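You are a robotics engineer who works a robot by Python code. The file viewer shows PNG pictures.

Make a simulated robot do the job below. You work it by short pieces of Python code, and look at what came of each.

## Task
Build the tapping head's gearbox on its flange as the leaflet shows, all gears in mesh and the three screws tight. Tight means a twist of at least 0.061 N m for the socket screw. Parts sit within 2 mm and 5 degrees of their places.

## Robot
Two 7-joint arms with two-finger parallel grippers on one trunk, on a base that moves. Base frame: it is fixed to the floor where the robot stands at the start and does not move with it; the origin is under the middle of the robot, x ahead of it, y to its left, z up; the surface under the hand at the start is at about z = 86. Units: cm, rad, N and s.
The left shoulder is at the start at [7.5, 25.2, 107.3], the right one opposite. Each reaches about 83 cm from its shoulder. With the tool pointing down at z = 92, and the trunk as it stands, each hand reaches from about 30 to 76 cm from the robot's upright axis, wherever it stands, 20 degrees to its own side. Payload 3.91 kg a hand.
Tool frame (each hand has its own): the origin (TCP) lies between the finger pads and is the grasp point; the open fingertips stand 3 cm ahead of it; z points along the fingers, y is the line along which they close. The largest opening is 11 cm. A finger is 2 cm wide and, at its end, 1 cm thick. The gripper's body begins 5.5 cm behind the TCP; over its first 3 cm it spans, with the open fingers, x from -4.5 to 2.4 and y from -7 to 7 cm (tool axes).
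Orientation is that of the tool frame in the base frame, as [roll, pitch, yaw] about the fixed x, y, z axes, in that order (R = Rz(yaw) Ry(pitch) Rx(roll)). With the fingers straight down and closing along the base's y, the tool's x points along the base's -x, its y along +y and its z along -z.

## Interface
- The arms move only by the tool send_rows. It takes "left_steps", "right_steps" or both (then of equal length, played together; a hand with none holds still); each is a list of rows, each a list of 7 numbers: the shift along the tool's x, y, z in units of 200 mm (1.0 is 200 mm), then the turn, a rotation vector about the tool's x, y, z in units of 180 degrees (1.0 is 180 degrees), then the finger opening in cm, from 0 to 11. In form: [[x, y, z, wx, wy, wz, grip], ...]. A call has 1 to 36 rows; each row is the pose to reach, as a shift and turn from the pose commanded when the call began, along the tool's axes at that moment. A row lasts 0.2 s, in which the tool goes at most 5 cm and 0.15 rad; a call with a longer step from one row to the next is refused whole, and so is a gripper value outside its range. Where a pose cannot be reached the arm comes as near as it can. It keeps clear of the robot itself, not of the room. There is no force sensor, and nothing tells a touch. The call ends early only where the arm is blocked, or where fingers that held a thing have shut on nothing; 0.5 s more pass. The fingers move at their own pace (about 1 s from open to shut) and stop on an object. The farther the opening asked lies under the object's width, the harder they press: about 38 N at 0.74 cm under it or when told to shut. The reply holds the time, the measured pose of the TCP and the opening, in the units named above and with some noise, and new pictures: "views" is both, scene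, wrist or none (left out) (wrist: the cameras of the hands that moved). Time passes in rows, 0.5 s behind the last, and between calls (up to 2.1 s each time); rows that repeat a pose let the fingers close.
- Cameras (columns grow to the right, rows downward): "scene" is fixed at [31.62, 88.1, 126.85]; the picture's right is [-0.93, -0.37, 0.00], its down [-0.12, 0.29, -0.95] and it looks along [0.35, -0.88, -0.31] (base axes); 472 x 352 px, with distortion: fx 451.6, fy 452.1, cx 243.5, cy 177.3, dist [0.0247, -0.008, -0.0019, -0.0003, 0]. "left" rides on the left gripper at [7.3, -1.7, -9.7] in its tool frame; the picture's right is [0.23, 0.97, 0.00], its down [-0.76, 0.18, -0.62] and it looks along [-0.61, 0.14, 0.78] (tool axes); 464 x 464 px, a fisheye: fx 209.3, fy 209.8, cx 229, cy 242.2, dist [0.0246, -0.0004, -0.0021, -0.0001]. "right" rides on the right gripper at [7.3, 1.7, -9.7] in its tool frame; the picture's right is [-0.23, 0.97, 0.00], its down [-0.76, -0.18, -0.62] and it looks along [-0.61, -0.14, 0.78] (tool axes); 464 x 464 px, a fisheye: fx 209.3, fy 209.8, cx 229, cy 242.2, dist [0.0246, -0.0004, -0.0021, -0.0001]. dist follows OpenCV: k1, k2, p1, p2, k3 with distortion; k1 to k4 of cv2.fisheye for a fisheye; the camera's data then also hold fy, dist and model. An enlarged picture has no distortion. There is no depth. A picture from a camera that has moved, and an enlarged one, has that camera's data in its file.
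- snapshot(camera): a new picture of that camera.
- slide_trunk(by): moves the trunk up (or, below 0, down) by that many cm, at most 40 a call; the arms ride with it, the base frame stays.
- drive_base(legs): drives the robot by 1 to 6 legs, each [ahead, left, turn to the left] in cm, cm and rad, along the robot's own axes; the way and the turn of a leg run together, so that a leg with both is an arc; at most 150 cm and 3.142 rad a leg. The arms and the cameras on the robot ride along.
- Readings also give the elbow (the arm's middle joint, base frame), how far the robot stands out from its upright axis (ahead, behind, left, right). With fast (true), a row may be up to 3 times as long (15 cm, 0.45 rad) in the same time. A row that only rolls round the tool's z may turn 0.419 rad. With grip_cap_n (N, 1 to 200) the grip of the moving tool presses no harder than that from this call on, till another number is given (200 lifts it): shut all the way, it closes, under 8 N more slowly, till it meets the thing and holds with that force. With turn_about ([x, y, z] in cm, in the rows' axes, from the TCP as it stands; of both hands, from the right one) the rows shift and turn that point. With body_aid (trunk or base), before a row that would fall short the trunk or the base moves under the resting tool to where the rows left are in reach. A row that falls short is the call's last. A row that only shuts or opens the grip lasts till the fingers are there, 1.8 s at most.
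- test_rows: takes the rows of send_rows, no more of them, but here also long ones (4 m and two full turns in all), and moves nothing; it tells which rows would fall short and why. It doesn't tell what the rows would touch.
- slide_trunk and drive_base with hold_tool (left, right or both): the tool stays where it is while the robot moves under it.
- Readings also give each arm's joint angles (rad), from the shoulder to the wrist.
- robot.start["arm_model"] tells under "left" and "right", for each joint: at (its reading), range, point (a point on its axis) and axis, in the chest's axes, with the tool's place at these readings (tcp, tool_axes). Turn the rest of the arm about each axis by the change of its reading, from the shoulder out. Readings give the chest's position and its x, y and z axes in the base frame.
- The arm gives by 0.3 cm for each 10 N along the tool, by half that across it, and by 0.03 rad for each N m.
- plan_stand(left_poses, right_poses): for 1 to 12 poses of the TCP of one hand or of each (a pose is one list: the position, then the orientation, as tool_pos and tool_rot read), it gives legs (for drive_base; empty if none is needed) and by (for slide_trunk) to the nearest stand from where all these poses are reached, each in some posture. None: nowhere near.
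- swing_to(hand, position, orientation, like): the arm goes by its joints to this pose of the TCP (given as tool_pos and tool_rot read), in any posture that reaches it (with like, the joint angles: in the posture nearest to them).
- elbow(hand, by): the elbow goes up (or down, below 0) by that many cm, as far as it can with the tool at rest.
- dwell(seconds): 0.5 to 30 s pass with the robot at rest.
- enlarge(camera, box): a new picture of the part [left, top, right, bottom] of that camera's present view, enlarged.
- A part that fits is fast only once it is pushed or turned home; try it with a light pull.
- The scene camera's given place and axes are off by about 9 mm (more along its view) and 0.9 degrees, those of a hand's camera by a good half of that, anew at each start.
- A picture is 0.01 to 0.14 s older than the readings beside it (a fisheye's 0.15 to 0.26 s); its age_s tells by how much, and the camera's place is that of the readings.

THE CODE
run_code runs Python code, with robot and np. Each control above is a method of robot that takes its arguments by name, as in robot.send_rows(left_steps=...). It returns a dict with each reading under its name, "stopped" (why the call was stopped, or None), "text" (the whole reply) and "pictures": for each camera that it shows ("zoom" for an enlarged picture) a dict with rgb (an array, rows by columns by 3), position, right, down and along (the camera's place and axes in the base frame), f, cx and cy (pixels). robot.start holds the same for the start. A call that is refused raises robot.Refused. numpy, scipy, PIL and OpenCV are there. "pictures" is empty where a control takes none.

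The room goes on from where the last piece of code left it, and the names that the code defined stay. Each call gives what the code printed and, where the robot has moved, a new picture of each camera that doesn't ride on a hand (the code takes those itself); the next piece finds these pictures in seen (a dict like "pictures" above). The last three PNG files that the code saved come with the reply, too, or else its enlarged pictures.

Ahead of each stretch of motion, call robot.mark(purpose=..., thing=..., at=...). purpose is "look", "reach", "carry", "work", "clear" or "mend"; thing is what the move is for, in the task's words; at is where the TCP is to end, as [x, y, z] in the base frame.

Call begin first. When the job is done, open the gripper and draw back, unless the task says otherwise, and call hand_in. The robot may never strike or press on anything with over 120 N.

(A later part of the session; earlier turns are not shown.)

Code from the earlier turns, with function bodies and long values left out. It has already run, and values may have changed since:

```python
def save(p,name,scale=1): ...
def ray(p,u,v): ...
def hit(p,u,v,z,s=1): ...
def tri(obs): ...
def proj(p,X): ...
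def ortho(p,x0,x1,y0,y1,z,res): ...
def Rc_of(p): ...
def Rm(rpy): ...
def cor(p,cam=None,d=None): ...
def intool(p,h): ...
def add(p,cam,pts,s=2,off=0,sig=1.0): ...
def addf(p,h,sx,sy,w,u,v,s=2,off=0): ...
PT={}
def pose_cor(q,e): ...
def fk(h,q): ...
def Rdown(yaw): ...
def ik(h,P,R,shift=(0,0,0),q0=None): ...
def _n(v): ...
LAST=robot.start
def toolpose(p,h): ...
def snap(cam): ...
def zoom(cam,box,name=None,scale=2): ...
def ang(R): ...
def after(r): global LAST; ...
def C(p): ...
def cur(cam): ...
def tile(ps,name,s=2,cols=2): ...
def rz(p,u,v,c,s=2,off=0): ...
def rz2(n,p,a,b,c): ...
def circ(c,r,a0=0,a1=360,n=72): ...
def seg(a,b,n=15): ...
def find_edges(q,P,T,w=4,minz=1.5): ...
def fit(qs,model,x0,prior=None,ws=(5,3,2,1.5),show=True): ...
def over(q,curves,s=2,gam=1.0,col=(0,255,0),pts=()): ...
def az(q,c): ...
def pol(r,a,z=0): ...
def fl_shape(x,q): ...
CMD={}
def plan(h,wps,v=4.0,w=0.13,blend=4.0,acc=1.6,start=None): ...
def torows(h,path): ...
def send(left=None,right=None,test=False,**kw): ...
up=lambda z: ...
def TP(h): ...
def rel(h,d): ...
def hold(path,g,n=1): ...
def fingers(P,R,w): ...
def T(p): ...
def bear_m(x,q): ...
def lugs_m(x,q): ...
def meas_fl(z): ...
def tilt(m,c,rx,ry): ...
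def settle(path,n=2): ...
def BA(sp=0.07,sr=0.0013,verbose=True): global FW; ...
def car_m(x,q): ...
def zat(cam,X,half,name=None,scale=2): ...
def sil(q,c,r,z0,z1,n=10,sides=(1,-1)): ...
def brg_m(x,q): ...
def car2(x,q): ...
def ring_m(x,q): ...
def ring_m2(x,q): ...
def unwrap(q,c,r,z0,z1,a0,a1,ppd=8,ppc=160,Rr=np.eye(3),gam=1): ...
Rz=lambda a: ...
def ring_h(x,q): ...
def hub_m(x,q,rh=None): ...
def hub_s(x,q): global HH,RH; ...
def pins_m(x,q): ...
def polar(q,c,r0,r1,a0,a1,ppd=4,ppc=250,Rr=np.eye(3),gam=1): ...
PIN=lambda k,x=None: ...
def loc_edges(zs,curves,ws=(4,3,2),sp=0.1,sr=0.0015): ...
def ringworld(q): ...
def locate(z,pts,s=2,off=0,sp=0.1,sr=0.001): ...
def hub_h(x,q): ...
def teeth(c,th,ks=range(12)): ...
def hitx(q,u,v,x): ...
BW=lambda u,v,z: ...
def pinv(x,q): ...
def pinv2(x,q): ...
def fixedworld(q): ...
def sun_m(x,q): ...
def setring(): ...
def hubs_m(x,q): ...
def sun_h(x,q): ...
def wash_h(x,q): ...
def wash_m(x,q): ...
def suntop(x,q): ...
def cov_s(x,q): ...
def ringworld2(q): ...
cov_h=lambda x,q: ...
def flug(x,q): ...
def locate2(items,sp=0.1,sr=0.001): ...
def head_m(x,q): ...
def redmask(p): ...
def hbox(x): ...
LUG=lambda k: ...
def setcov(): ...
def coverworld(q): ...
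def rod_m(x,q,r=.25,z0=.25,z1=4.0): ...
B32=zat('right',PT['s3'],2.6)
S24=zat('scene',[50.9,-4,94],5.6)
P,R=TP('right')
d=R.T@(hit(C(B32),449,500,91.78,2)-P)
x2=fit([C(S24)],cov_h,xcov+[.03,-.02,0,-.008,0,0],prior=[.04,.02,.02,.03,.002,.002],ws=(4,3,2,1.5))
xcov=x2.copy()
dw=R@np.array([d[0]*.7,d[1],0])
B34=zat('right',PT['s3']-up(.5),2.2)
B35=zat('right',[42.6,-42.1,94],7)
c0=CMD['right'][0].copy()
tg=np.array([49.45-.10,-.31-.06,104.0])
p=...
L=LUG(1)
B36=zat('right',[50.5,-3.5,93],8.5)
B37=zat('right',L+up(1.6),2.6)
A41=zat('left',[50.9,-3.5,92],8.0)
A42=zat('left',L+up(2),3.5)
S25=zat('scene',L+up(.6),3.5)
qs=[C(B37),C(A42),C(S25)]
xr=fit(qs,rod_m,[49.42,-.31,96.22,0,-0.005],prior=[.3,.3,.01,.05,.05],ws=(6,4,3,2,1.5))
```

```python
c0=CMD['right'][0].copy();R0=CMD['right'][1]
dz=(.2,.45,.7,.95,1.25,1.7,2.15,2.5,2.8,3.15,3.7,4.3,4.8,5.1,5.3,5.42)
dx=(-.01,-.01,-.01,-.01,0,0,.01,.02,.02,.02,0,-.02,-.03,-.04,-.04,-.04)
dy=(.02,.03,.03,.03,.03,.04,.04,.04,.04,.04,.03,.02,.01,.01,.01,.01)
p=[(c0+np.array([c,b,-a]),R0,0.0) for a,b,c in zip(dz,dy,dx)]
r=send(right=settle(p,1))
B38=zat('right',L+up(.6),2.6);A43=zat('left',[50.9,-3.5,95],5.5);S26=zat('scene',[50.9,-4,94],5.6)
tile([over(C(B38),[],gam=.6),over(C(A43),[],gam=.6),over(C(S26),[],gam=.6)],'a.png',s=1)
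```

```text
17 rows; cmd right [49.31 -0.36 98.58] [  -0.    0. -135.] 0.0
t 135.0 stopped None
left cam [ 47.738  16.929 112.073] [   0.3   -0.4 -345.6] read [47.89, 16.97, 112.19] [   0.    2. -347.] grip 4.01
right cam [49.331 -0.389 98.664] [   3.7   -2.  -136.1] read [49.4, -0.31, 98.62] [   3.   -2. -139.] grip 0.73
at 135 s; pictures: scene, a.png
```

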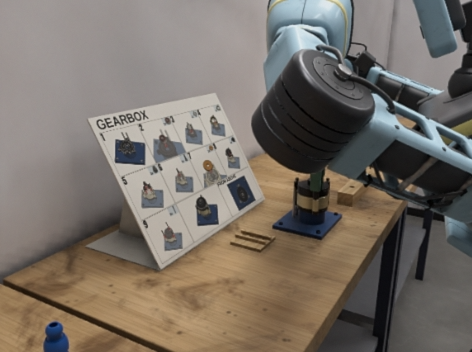

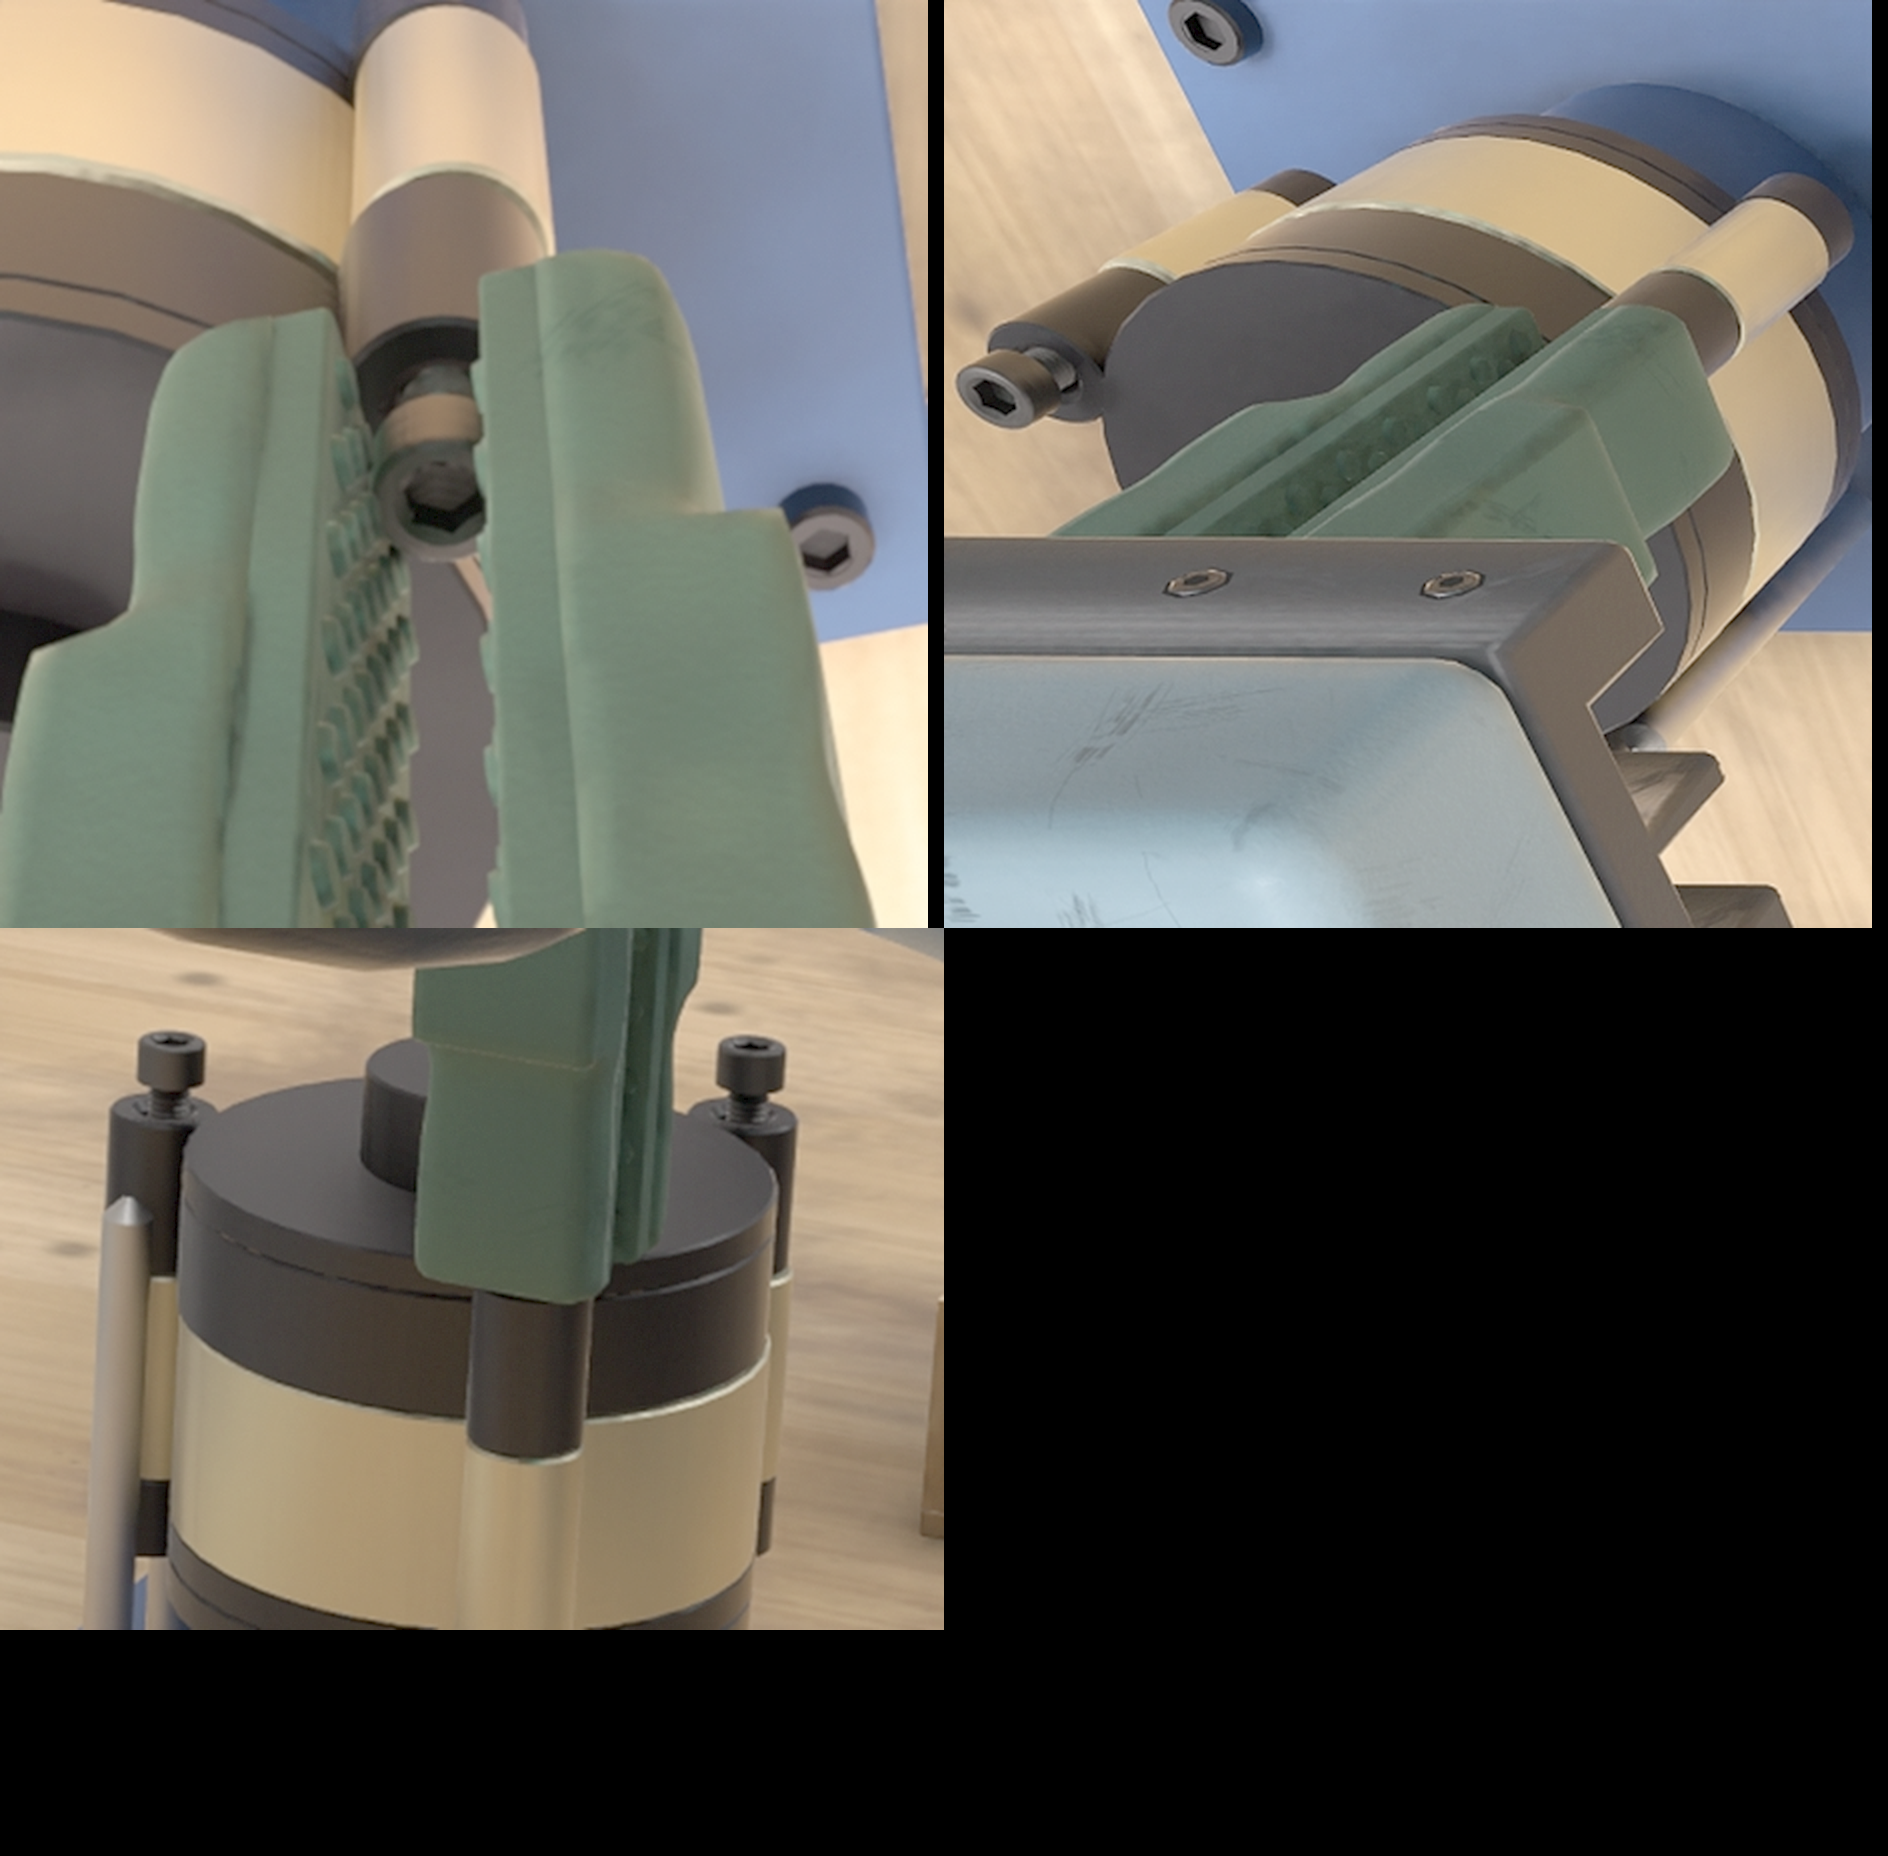

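```python
print(LAST['right_joint angles'] if 'right_joint angles' in LAST else LAST.keys())
print([j['range'] for j in robot.start['arm_model']['right']['joints']] if 'joints' in robot.start['arm_model']['right'] else robot.start['arm_model']['right'])
c0=CMD['right'][0].copy()
p=[(c0,Rdown(-0.135-0.41*k),0.0) for k in range(1,13)]
send(right=p,test=True)
p=[(c0,Rdown(-0.135+0.41*k),0.0) for k in range(1,6)]
send(right=p,test=True)
```

```text
[2.429, 0.276, -1.559, 1.92, -1.262, 1.557, -1.36]
{'at': [2.48517, 0.61401, -1.19014, 1.8764, -1.06535, 2.00992, -1.70484], 'range': [[-1.15192, 2.96706], [-0.40143, 2.56563], [-2.56563, 2.56563], [0.03491, 2.51327], [-2.86234, 2.86234], [-2.00713, 2.00713], [-3.00197, 3.00197]], 'point': [[2.0, -18.2, 0.0], [2.0, -25.2, 0.0], [6.98, -30.95, 6.47], [18.7, -42.1, 23.5], [18.98, -34.24, 30.12], [16.48, -15.5, 39.01], [19.36, -15.5, 34.32]], 'axis': [[0.0, -1.0, 0.0], [0.7922, 0.0, -0.6103], [0.4988, -0.5761, 0.6475], [-0.8661, -0.3036, 0.3971], [-0.1195, 0.8971, 0.4254], [-0.844, 0.1338, -0.5193], [0.524, -0.0003, -0.8517]], 'slides': [False, False, False, False, False, False, False], 'tcp': [26.44, -15.51, 22.83], 'tool_axes': [[-0.8517, 0.0003, -0.524], [0.0004, 1.0, -0.0001], [0.524, -0.0003, -0.8517]]}
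12 rows: right hand would fall short: row 8, 9, 10, 11 (row 8: joint 6, 7 at its end (1 is at the shoulder); short by 0.0 cm and 1.274 rad; another posture of the arm reaches the last pose; with body_aid the robot looks for a place from which the rows are in reach)
5 rows: right hand would fall short: row 5 (row 5: joint 7 at its end (1 is at the shoulder); short by 0.0 cm and 0.332 rad; another posture of the arm reaches the last pose; with body_aid the robot looks for a place from which the rows are in reach)
at 135 s; pictures: scene
```

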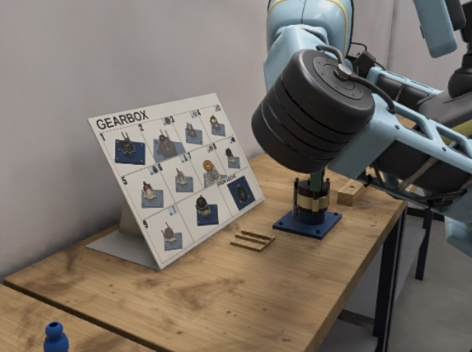

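```python
for n in (9,10,11):
    try: print(n,robot.test_rows(right_steps=[[0,0,0,0,0,0.41*k/np.pi,0.0] for k in range(1,n+1)])['text'])
    except Exception as e: print(n,'refused',e)
for n in (7,):
    print(n,robot.test_rows(right_steps=[[0,0,0,0,0,0.41*k/np.pi,0.0] for k in range(1,n+1)])['text'])
```

```text
9 every row is in reach
10 every row is in reach
11 every row is in reach
7 every row is in reach
at 135 s; pictures: scene
```

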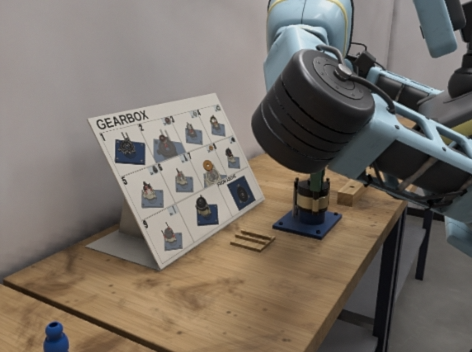

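```python
YAW=-0.135
def roll(steps,**kw):
    """steps: (world pos, unwrapped yaw, grip)"""
    global YAW
    P0,R0,_=CMD['right']
    rows=[[float(a) for a in list(R0.T@(np.array(P)-P0)/20)+[0,0,(YAW-y)/np.pi,g]] for P,y,g in steps]
    r=robot.send_rows(right_steps=rows,**kw)
    P,y,g=steps[-1];CMD['right']=[np.array(P,float),R0@Rz(YAW-y),g];YAW=y
    print(len(rows),'rows; cmd',CMD['right'][0],'yaw',round(YAW,3),g,'q',r['right_joint angles']);after(r)
    if r['stopped']: print(r['text'])
    return r
def sweep(P0,P1,y0,y1,g,ramp=(.22,)):
    D=abs(y1-y0);rr=list(ramp);n=int(np.ceil((D-2*sum(rr))/.415))
    st=np.array(rr+[(D-2*sum(rr))/n]*n+rr[::-1]) if n>0 else np.array([D/2]*2)
    f=np.cumsum(st)/D
    return [(np.array(P0)+(np.array(P1)-P0)*a,y0+(y1-y0)*a,g) for a in f]
c0=CMD['right'][0].copy()
robot.mark(purpose='work',thing='third screw',at=(c0-up(.1)).tolist())
try:
    r=roll([(c0-up(.07),YAW-.12,0.0)]+sweep(c0-up(.07),c0-up(.12),YAW-.12,-4.235,0.0))
except robot.Refused as e:
    print('refused',e)
    r=roll([(c0-up(.1),YAW-.12,0.0)]+sweep(c0-up(.1),c0-up(.1),YAW-.12,-4.235,0.0))
B39=zat('right',L+up(.6),2.6);A44=zat('left',L+up(.5),3);S27=zat('scene',L+up(.4),3);B40=zat('right',[50.5,-3.5,93],8.5)
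tile([over(C(B39),[],gam=.6),over(C(A44),[],gam=.6),over(C(S27),[],gam=.6),over(C(B40),[],gam=.6,pts=[PT[n] for n in('bMM','bMP','bPP','CX','CP','CM')])],'a.png',s=1)
```

```text
12 rows; cmd [49.31 -0.36 98.46] yaw -4.235 0.0 q [2.754, 0.225, -1.895, 1.922, -1.025, 1.239, 2.602]
t 137.8 stopped None
left cam [ 47.729  16.968 112.073] [  -0.    -0.4 -345.4] read [47.88, 17.01, 112.19] [   0.    2. -347.] grip 4.01
right cam [49.323 -0.321 98.525] [   2.4   -1.3 2042.1] read [49.3, -0.32, 98.58] [   3.   -2. 2046.] grip 0.73
at 138 s; pictures: scene, a.png
```

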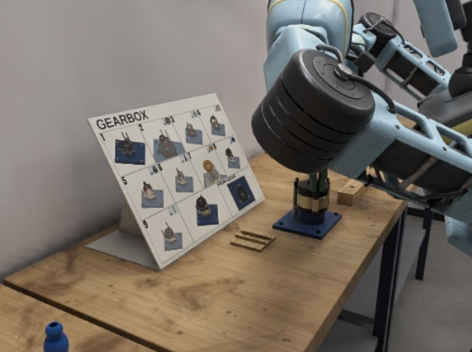

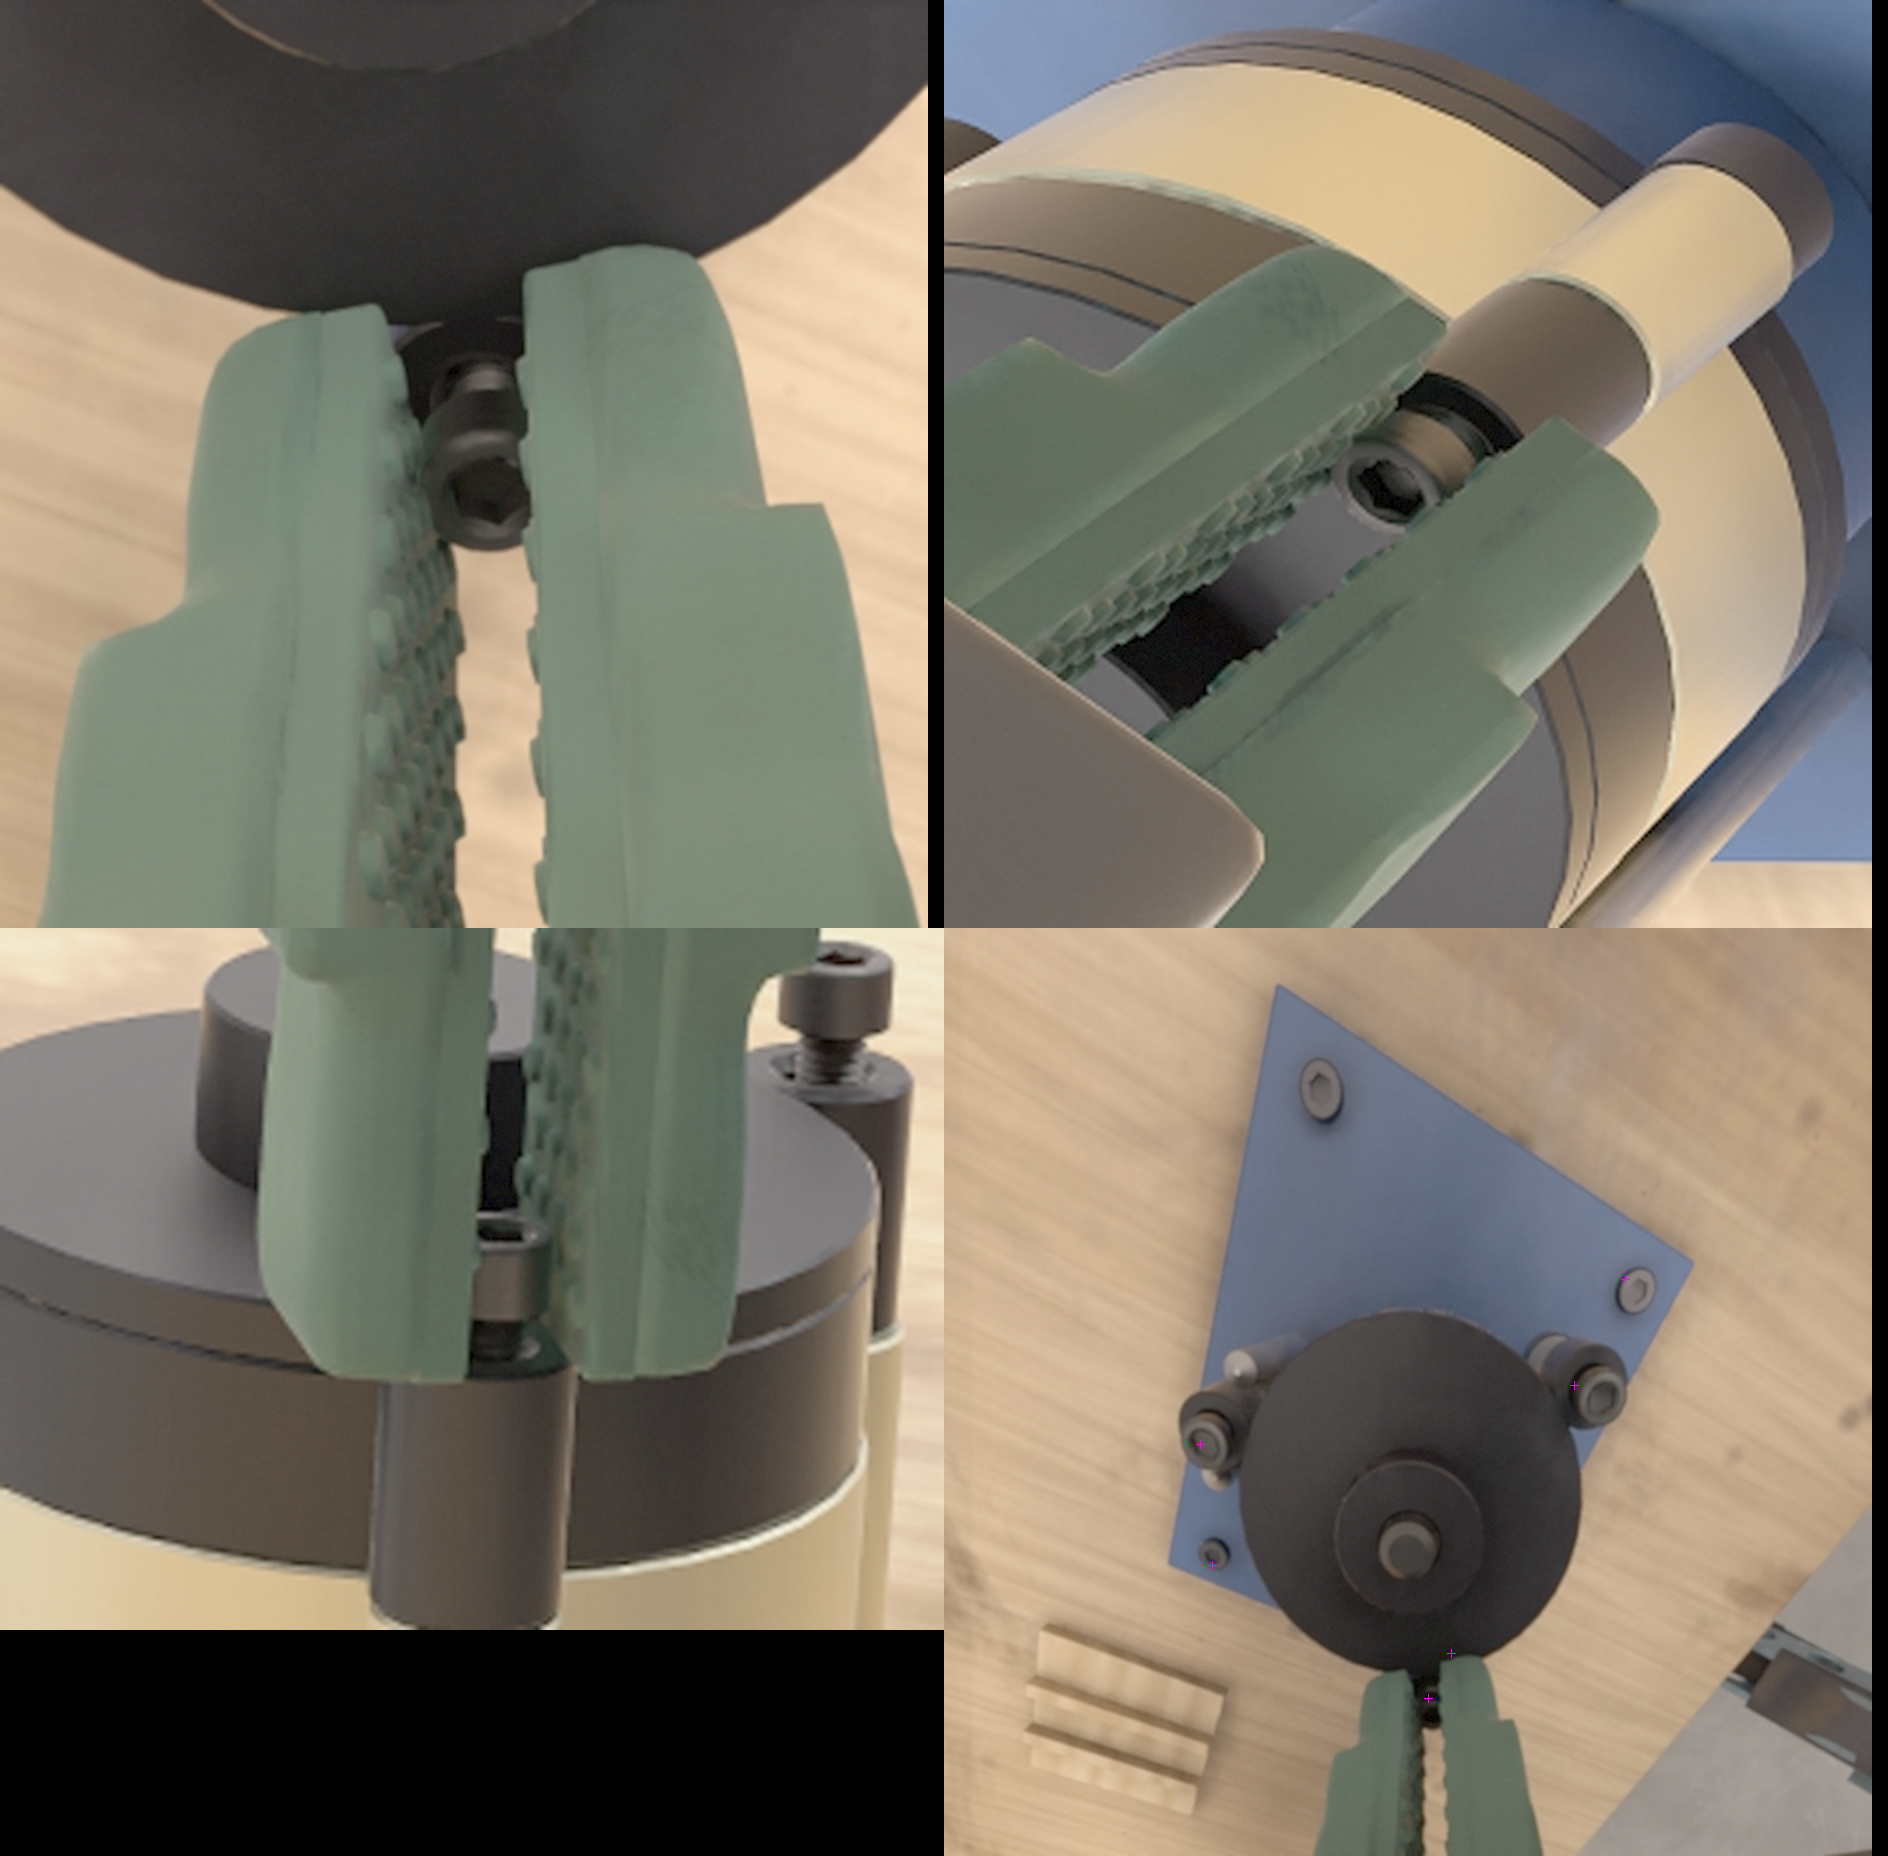

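```python
def zline(q,u,v,xy,s=2):
    """height and sideways offset of a pixel at the vertical line through xy"""
    d=ray(q,u,v,s);o=q['position'];h=np.array(xy[:2])-o[:2];t=(h@d[:2])/(d[:2]@d[:2]);X=o+t*d;return X
print('head top',zline(C(S27),499,304,L),'screw1 top',zline(C(S27),838,32,LUG(2)))
def stroke(xy,z0,z1,y0=1.25,y1=-4.3,go=1.5,**kw):
    Pc=CMD['right'][0].copy();A=np.array([xy[0],xy[1],z0]);B=np.array([xy[0],xy[1],z1])
    st=[(Pc,YAW,go)]+sweep(Pc,A,YAW,y0,go)+[(A,y0,go),(A,y0,0.0)]+sweep(A,B,y0,y1,0.0)
    return roll(st,**kw)
r=stroke([49.31,-.36],98.56,98.46,y1=-4.4)
def look(Lg,name='a.png'):
    b=zat('right',Lg+up(.6),2.6);a=zat('left',Lg+up(.5),3);s=zat('scene',Lg+up(.4),3)
    tile([over(C(b),[],gam=.6),over(C(a),[],gam=.6),over(C(s),[],gam=.5)],name,s=1);return b,a,s
B41,A45,S28=look(L)
```

```text
Traceback (most recent call last):
  File "code105", line 4, in <module>
    print('head top',zline(C(S27),499,304,L),'screw1 top',zline(C(S27),838,32,LUG(2)))
                     ~~~~~^^^^^^^^^^^^^^^^^^
  File "code105", line 3, in zline
    d=ray(q,u,v,s);o=q['position'];h=np.array(xy[:2])-o[:2];t=(h@d[:2])/(d[:2]@d[:2]);X=o+t*d;return X
TypeError: ray() takes 3 positional arguments but 4 were given
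at 138 s; pictures: none, as the robot has not moved
```

```python
def zline(q,u,v,xy,s=2):
    o=q['position'];d=hit(q,u,v,90.,s)-o;h=np.array(xy[:2])-o[:2];t=(h@d[:2])/(d[:2]@d[:2]);return o+t*d
print('head top',zline(C(S27),499,304,L),'screw1 top',zline(C(S27),838,32,LUG(2)))
def stroke(xy,z0,z1,y0=1.25,y1=-4.3,go=1.5,**kw):
    Pc=CMD['right'][0].copy();A=np.array([xy[0],xy[1],z0]);B=np.array([xy[0],xy[1],z1])
    st=[(Pc,YAW,go)]+sweep(Pc,A,YAW,y0,go)+[(A,y0,0.0)]+sweep(A,B,y0,y1,0.0)
    return roll(st,**kw)
def look(Lg,name='a.png'):
    b=zat('right',Lg+up(.6),2.6);a=zat('left',Lg+up(.5),3);s=zat('scene',Lg+up(.4),3)
    tile([over(C(b),[],gam=.6),over(C(a),[],gam=.6),over(C(s),[],gam=.5)],name,s=1);return b,a,s
r=stroke([49.31,-.36],98.56,98.46,y1=-4.4)
B41,A45,S28=look(L)
```

```text
head top [49.341 -0.337 96.214] screw1 top [48.407 -7.196 96.24 ]
32 rows; cmd [49.31 -0.36 98.46] yaw -4.4 0.0 q [2.745, 0.229, -1.89, 1.922, -1.03, 1.243, 2.77]
t 145.9 stopped None
left cam [ 47.748  16.92  112.082] [   0.3   -0.4 -345.6] read [47.9, 16.96, 112.2] [   0.    2. -347.] grip 4.01
right cam [49.316 -0.441 98.633] [   5.9   -1.6 1878.4] read [49.34, -0.41, 98.7] [   5.   -3. 1879.] grip 0.73
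at 146 s; pictures: scene, a.png
```

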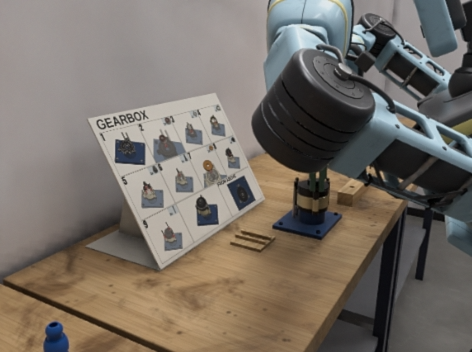

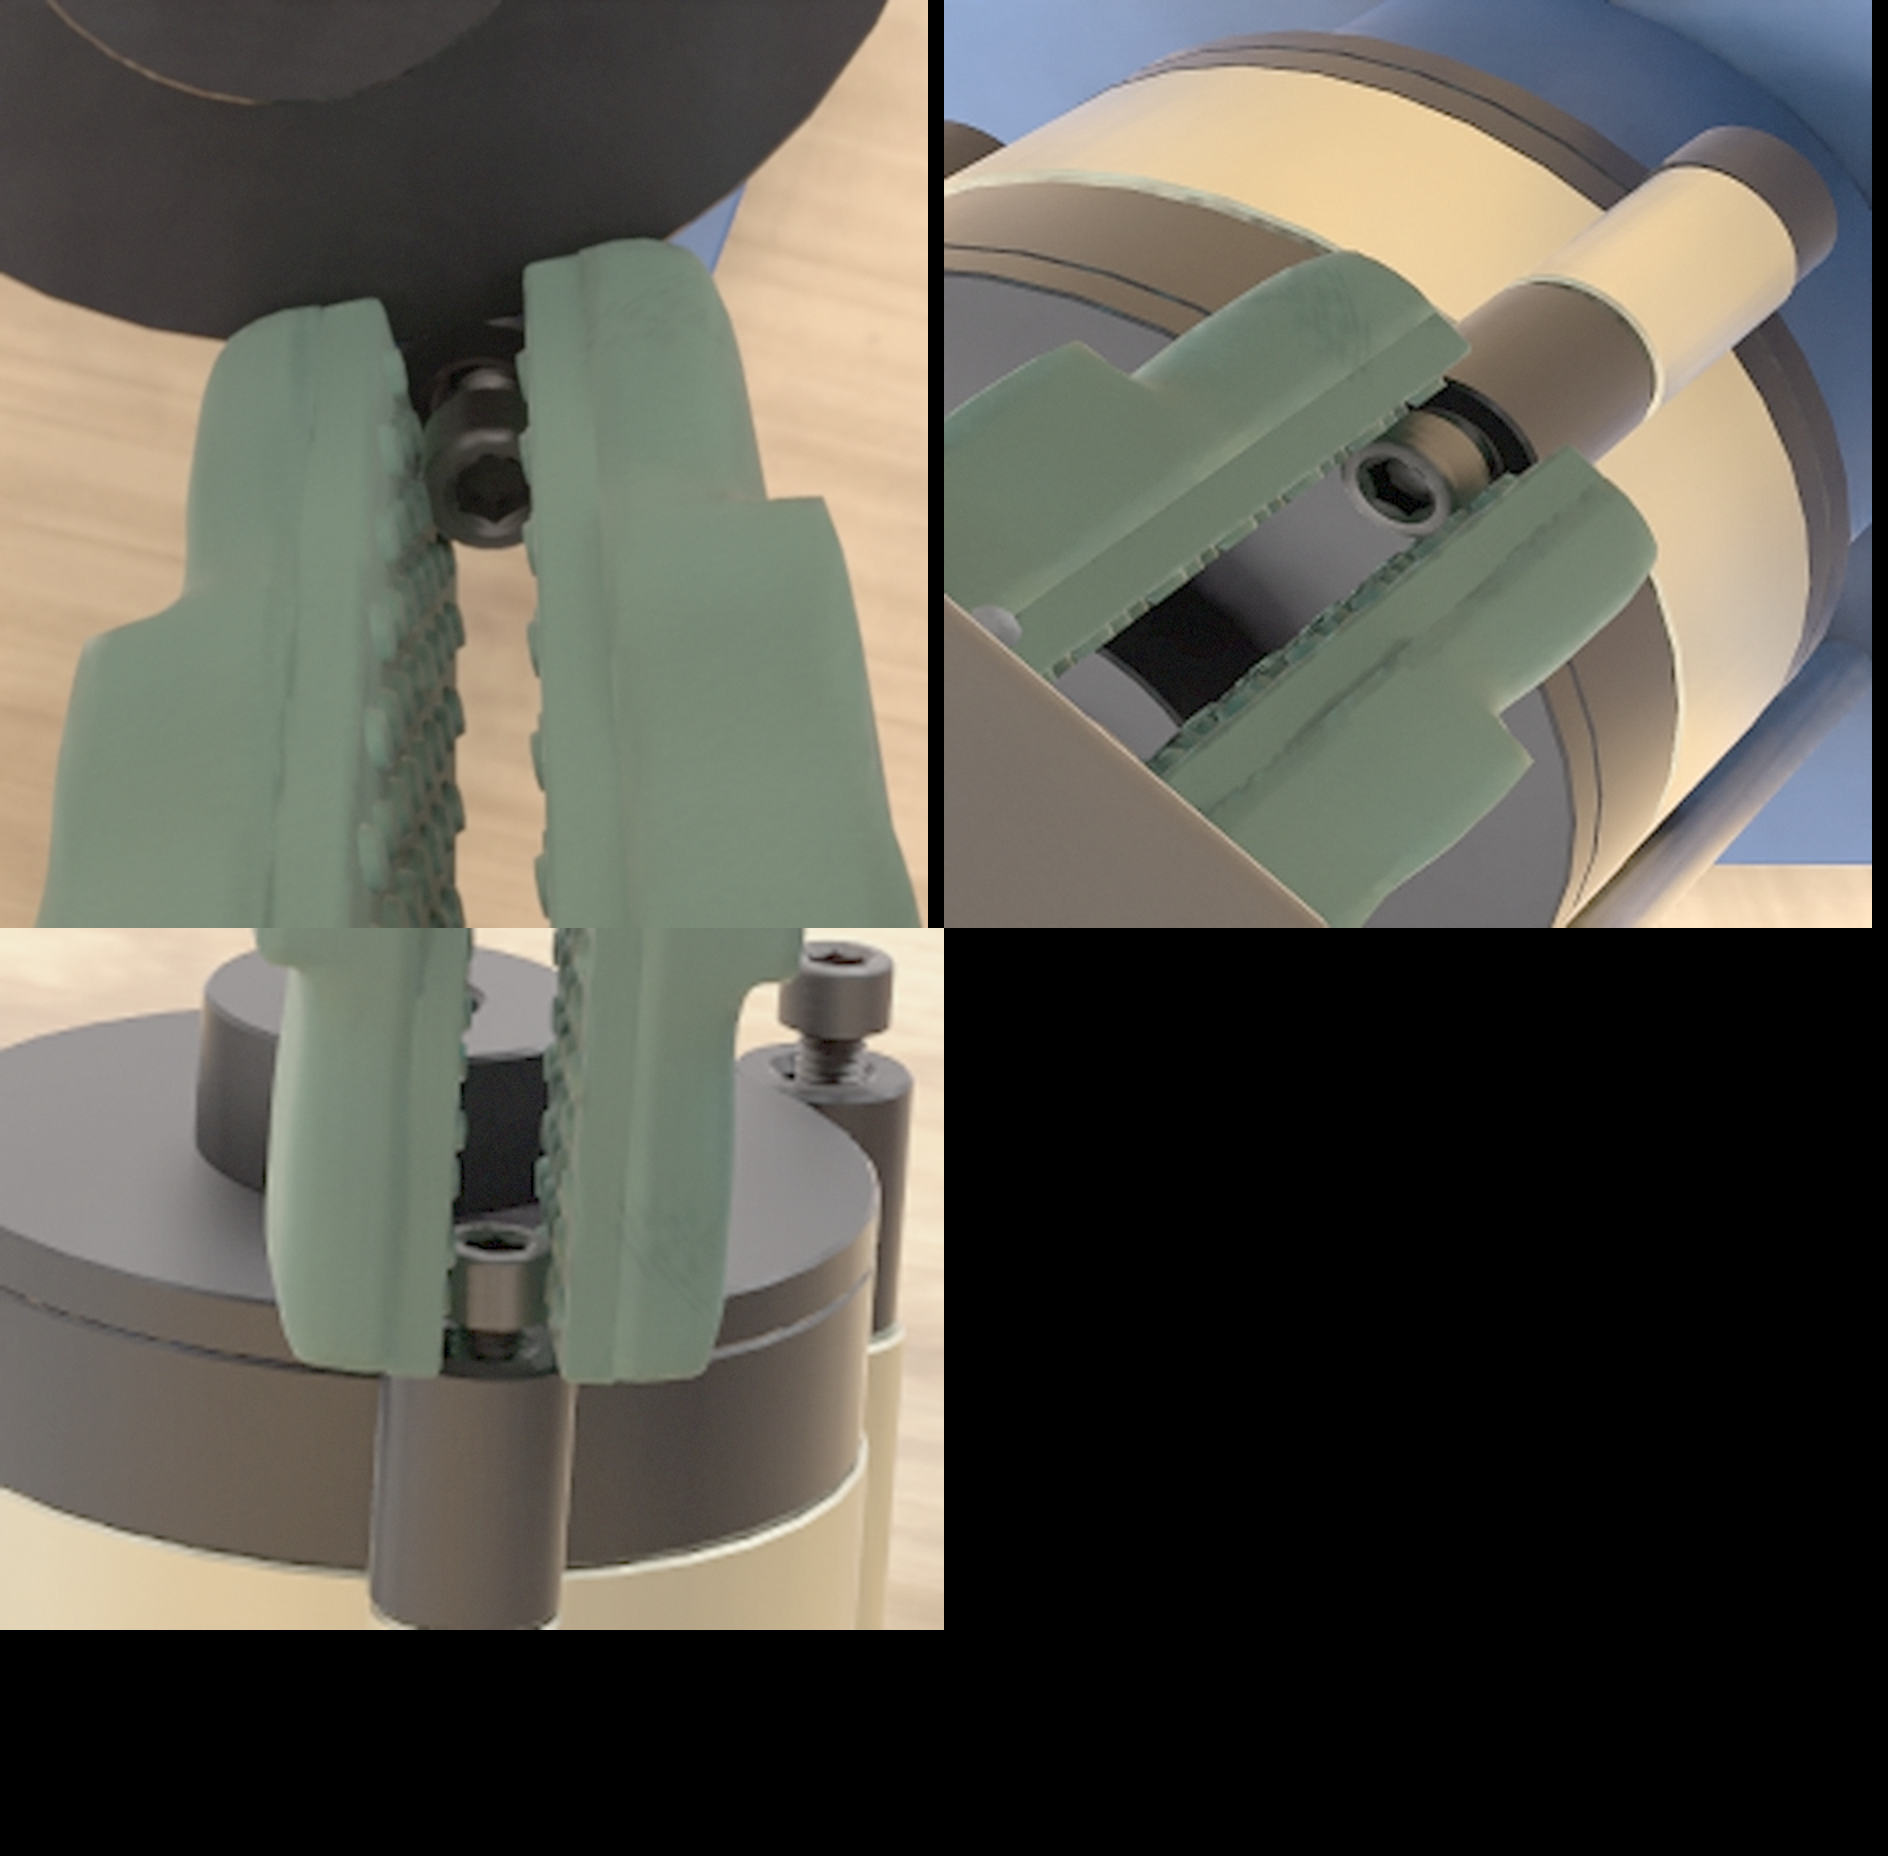

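```python
print('head top',zline(C(S28),498,314,[49.35,-.33]))
SS=[]
for i in range(2):
    r=stroke([49.31,-.36],98.52,98.45,y1=-4.4)
    SS.append(zat('scene',L+up(.4),1.6))
B42=zat('right',L+up(.6),2.0);A46=zat('left',L+up(.5),2)
tile([over(C(s),[],gam=.5) for s in SS+[B42,A46]],'a.png',s=1)
```

```text
head top [49.342 -0.332 96.142]
32 rows; cmd [49.31 -0.36 98.45] yaw -4.4 0.0 q [2.738, 0.229, -1.88, 1.922, -1.037, 1.255, 2.779]
t 153.9 stopped None
left cam [ 47.737  16.92  112.081] [   0.3   -0.2 -345.5] read [47.89, 16.96, 112.19] [   0.    2. -347.] grip 4.01
right cam [49.361 -0.373 98.538] [   1.3   -3.2 1874.3] read [49.33, -0.39, 98.7] [   0.   -2. 1877.] grip 0.74
32 rows; cmd [49.31 -0.36 98.45] yaw -4.4 0.0 q [2.721, 0.232, -1.868, 1.922, -1.051, 1.265, 2.782]
t 161.8 stopped None
left cam [ 47.738  16.92  112.082] [   0.3   -0.3 -345.5] read [47.9, 16.96, 112.19] [   0.    2. -347.] grip 4.01
right cam [49.413 -0.31  98.566] [   0.9   -1.5 1880. ] read [49.21, -0.3, 98.49] [   4.   -2. 1880.] grip 0.65
at 162 s; pictures: scene, a.png
```

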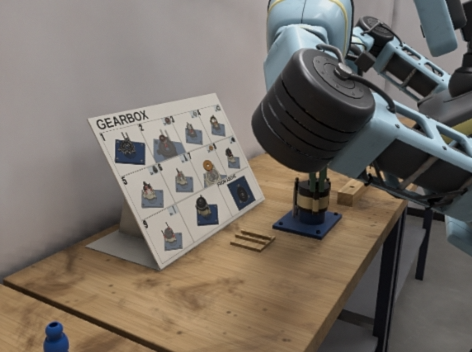

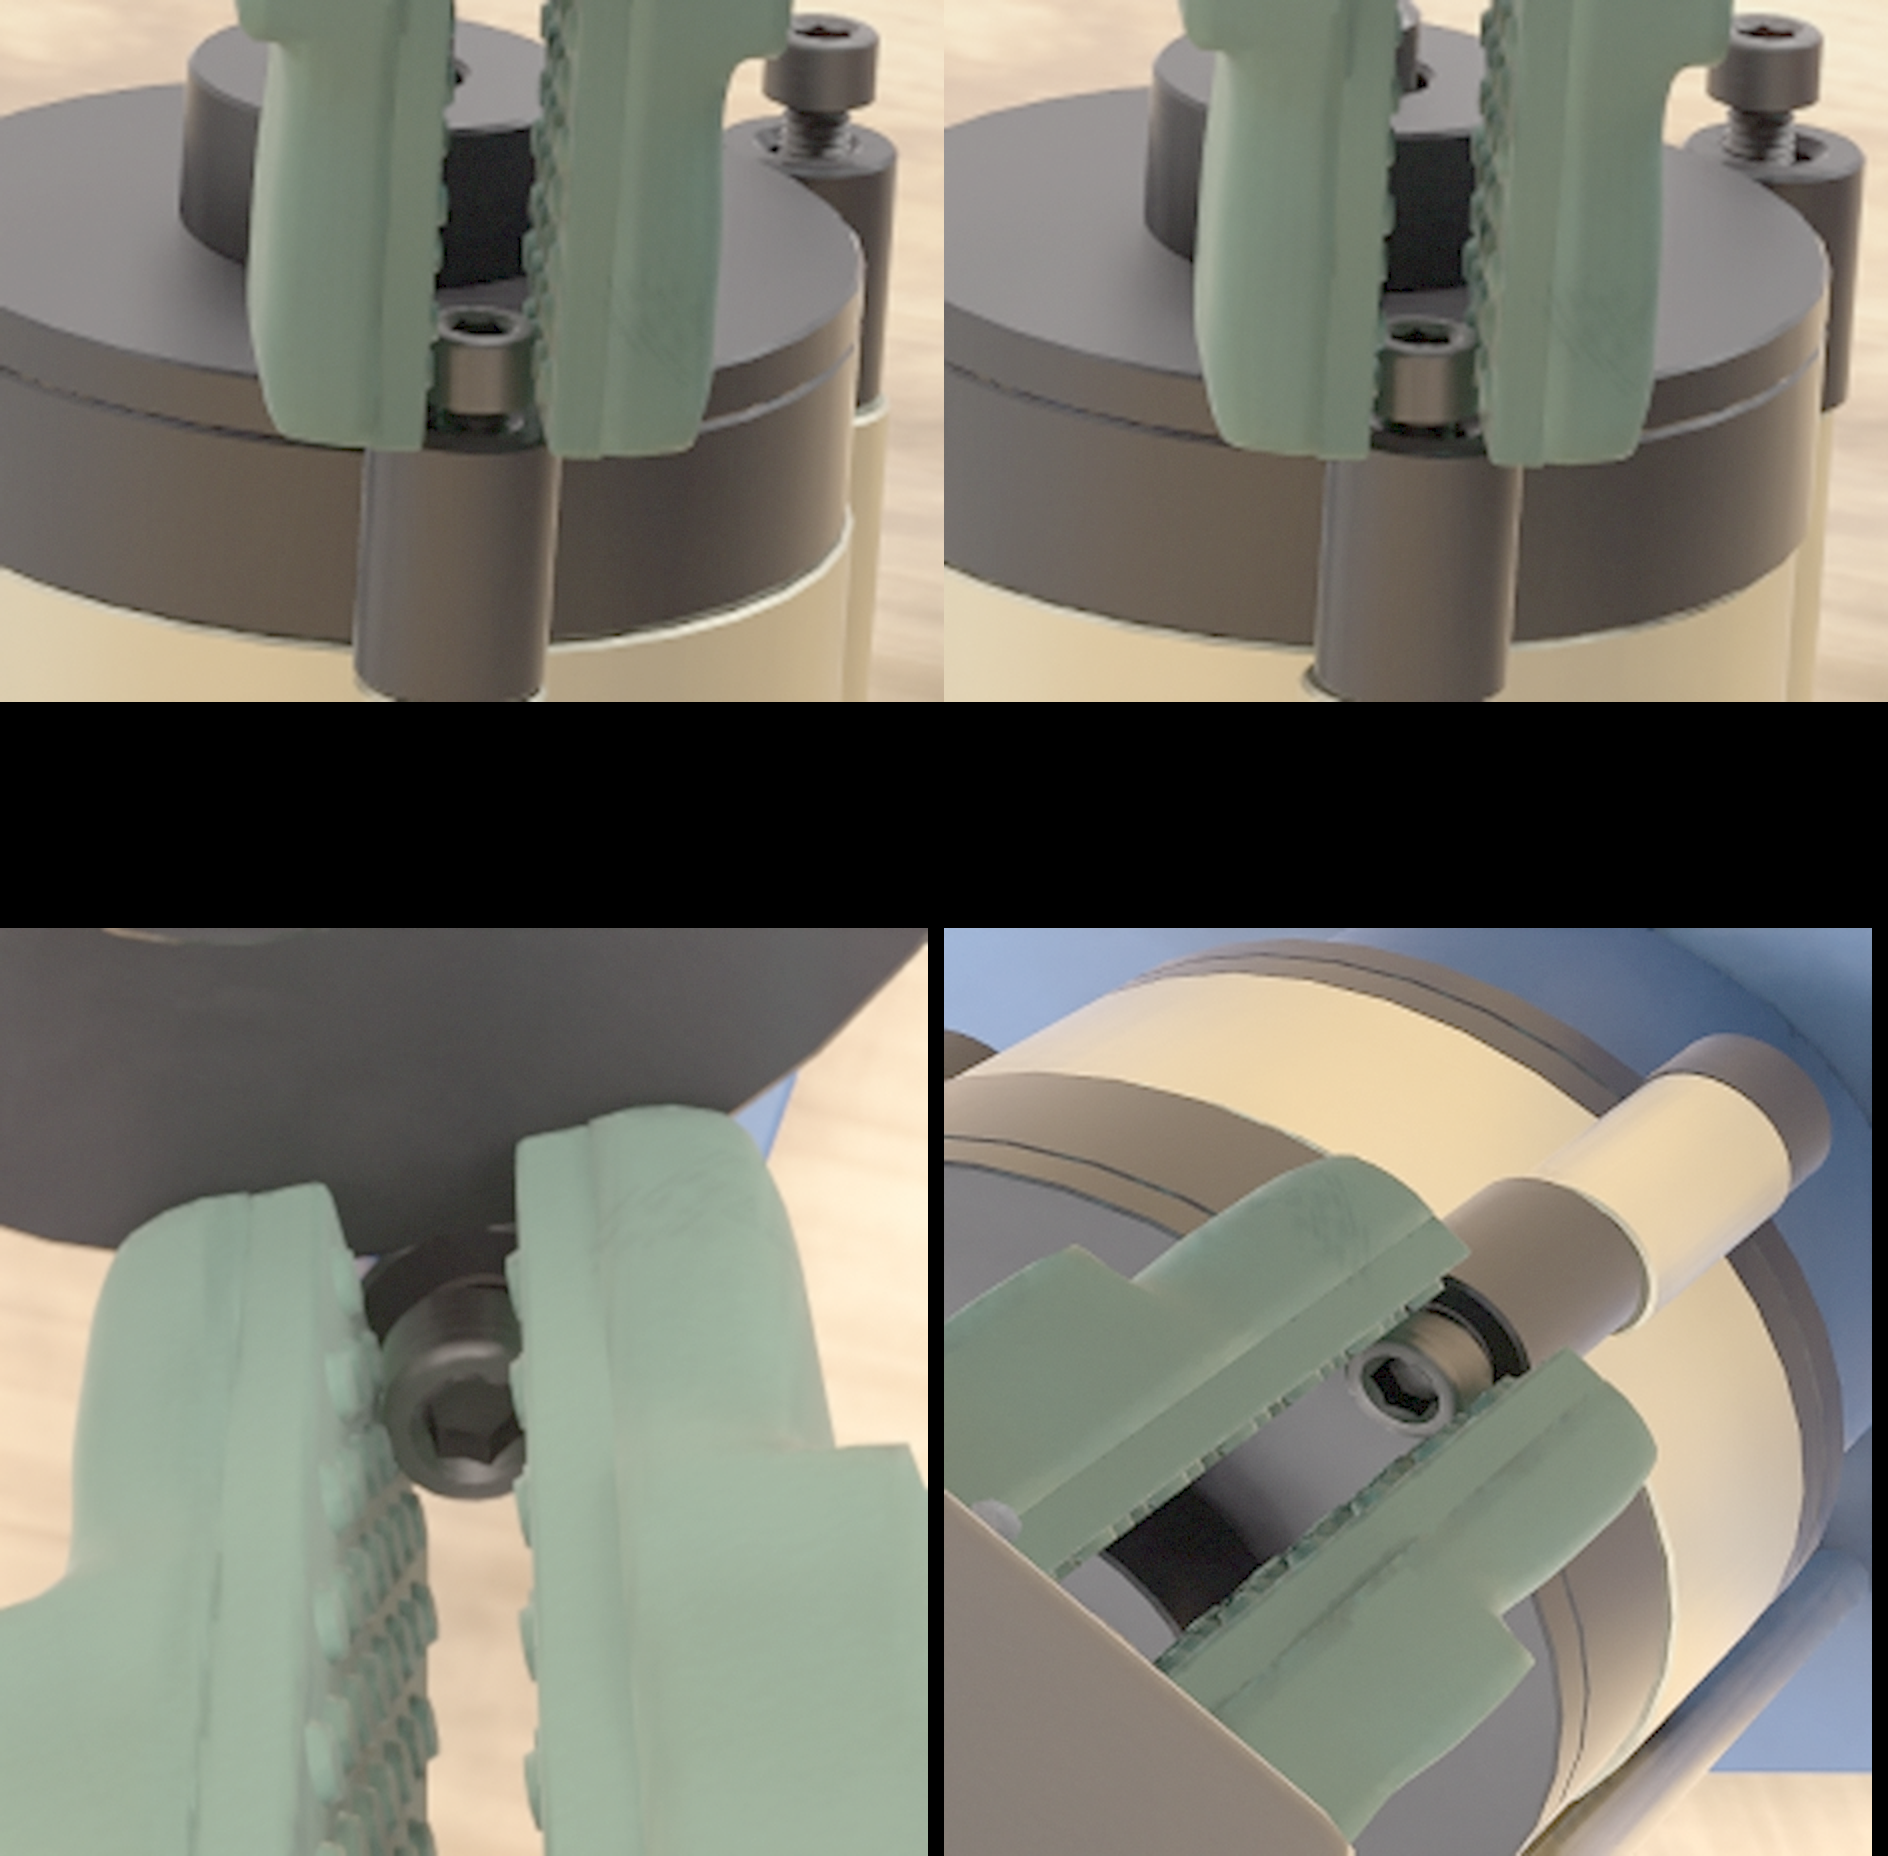

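```python
print('head top',zline(C(SS[0]),483,326,[49.35,-.33]),zline(C(SS[1]),480,337,[49.35,-.33]))
Rr=CMD['right'][1]
for s,uv in ((SS[0],(421,452)),(SS[1],(1369-944,459)),(S28,(439,1376-928))):
    c=np.array([49.35,-.33,0])+Rr@np.array([-1,-.37,0]);print('fingertip',zline(C(s),*uv,c),c[:2])
S29=zat('scene',[50.9,-4,94],5.6)
x2=fit([C(S29)],cov_h,xcov+[-.13,0,0,0,0,0],prior=[.05,.05,.02,.03,.002,.002],ws=(4,3,2,1.5))
B43=zat('right',[50.9,-4,95],6)
tile([over(C(S29),cov_h(x2,C(S29)),gam=.6),over(C(B43),[],gam=.6)],'a.png',s=1)
```

```text
head top [49.336 -0.333 96.064] [49.351 -0.33  95.983]
fingertip [49.481  0.753 95.483] [49.395  0.735]
fingertip [49.451  0.747 95.435] [49.395  0.735]
fingertip [49.463  0.75  95.505] [49.395  0.735]
fit [50.784 -4.027 95.387 -0.149 -0.     0.002] n 120 med px 0.32
at 162 s; pictures: a.png
```

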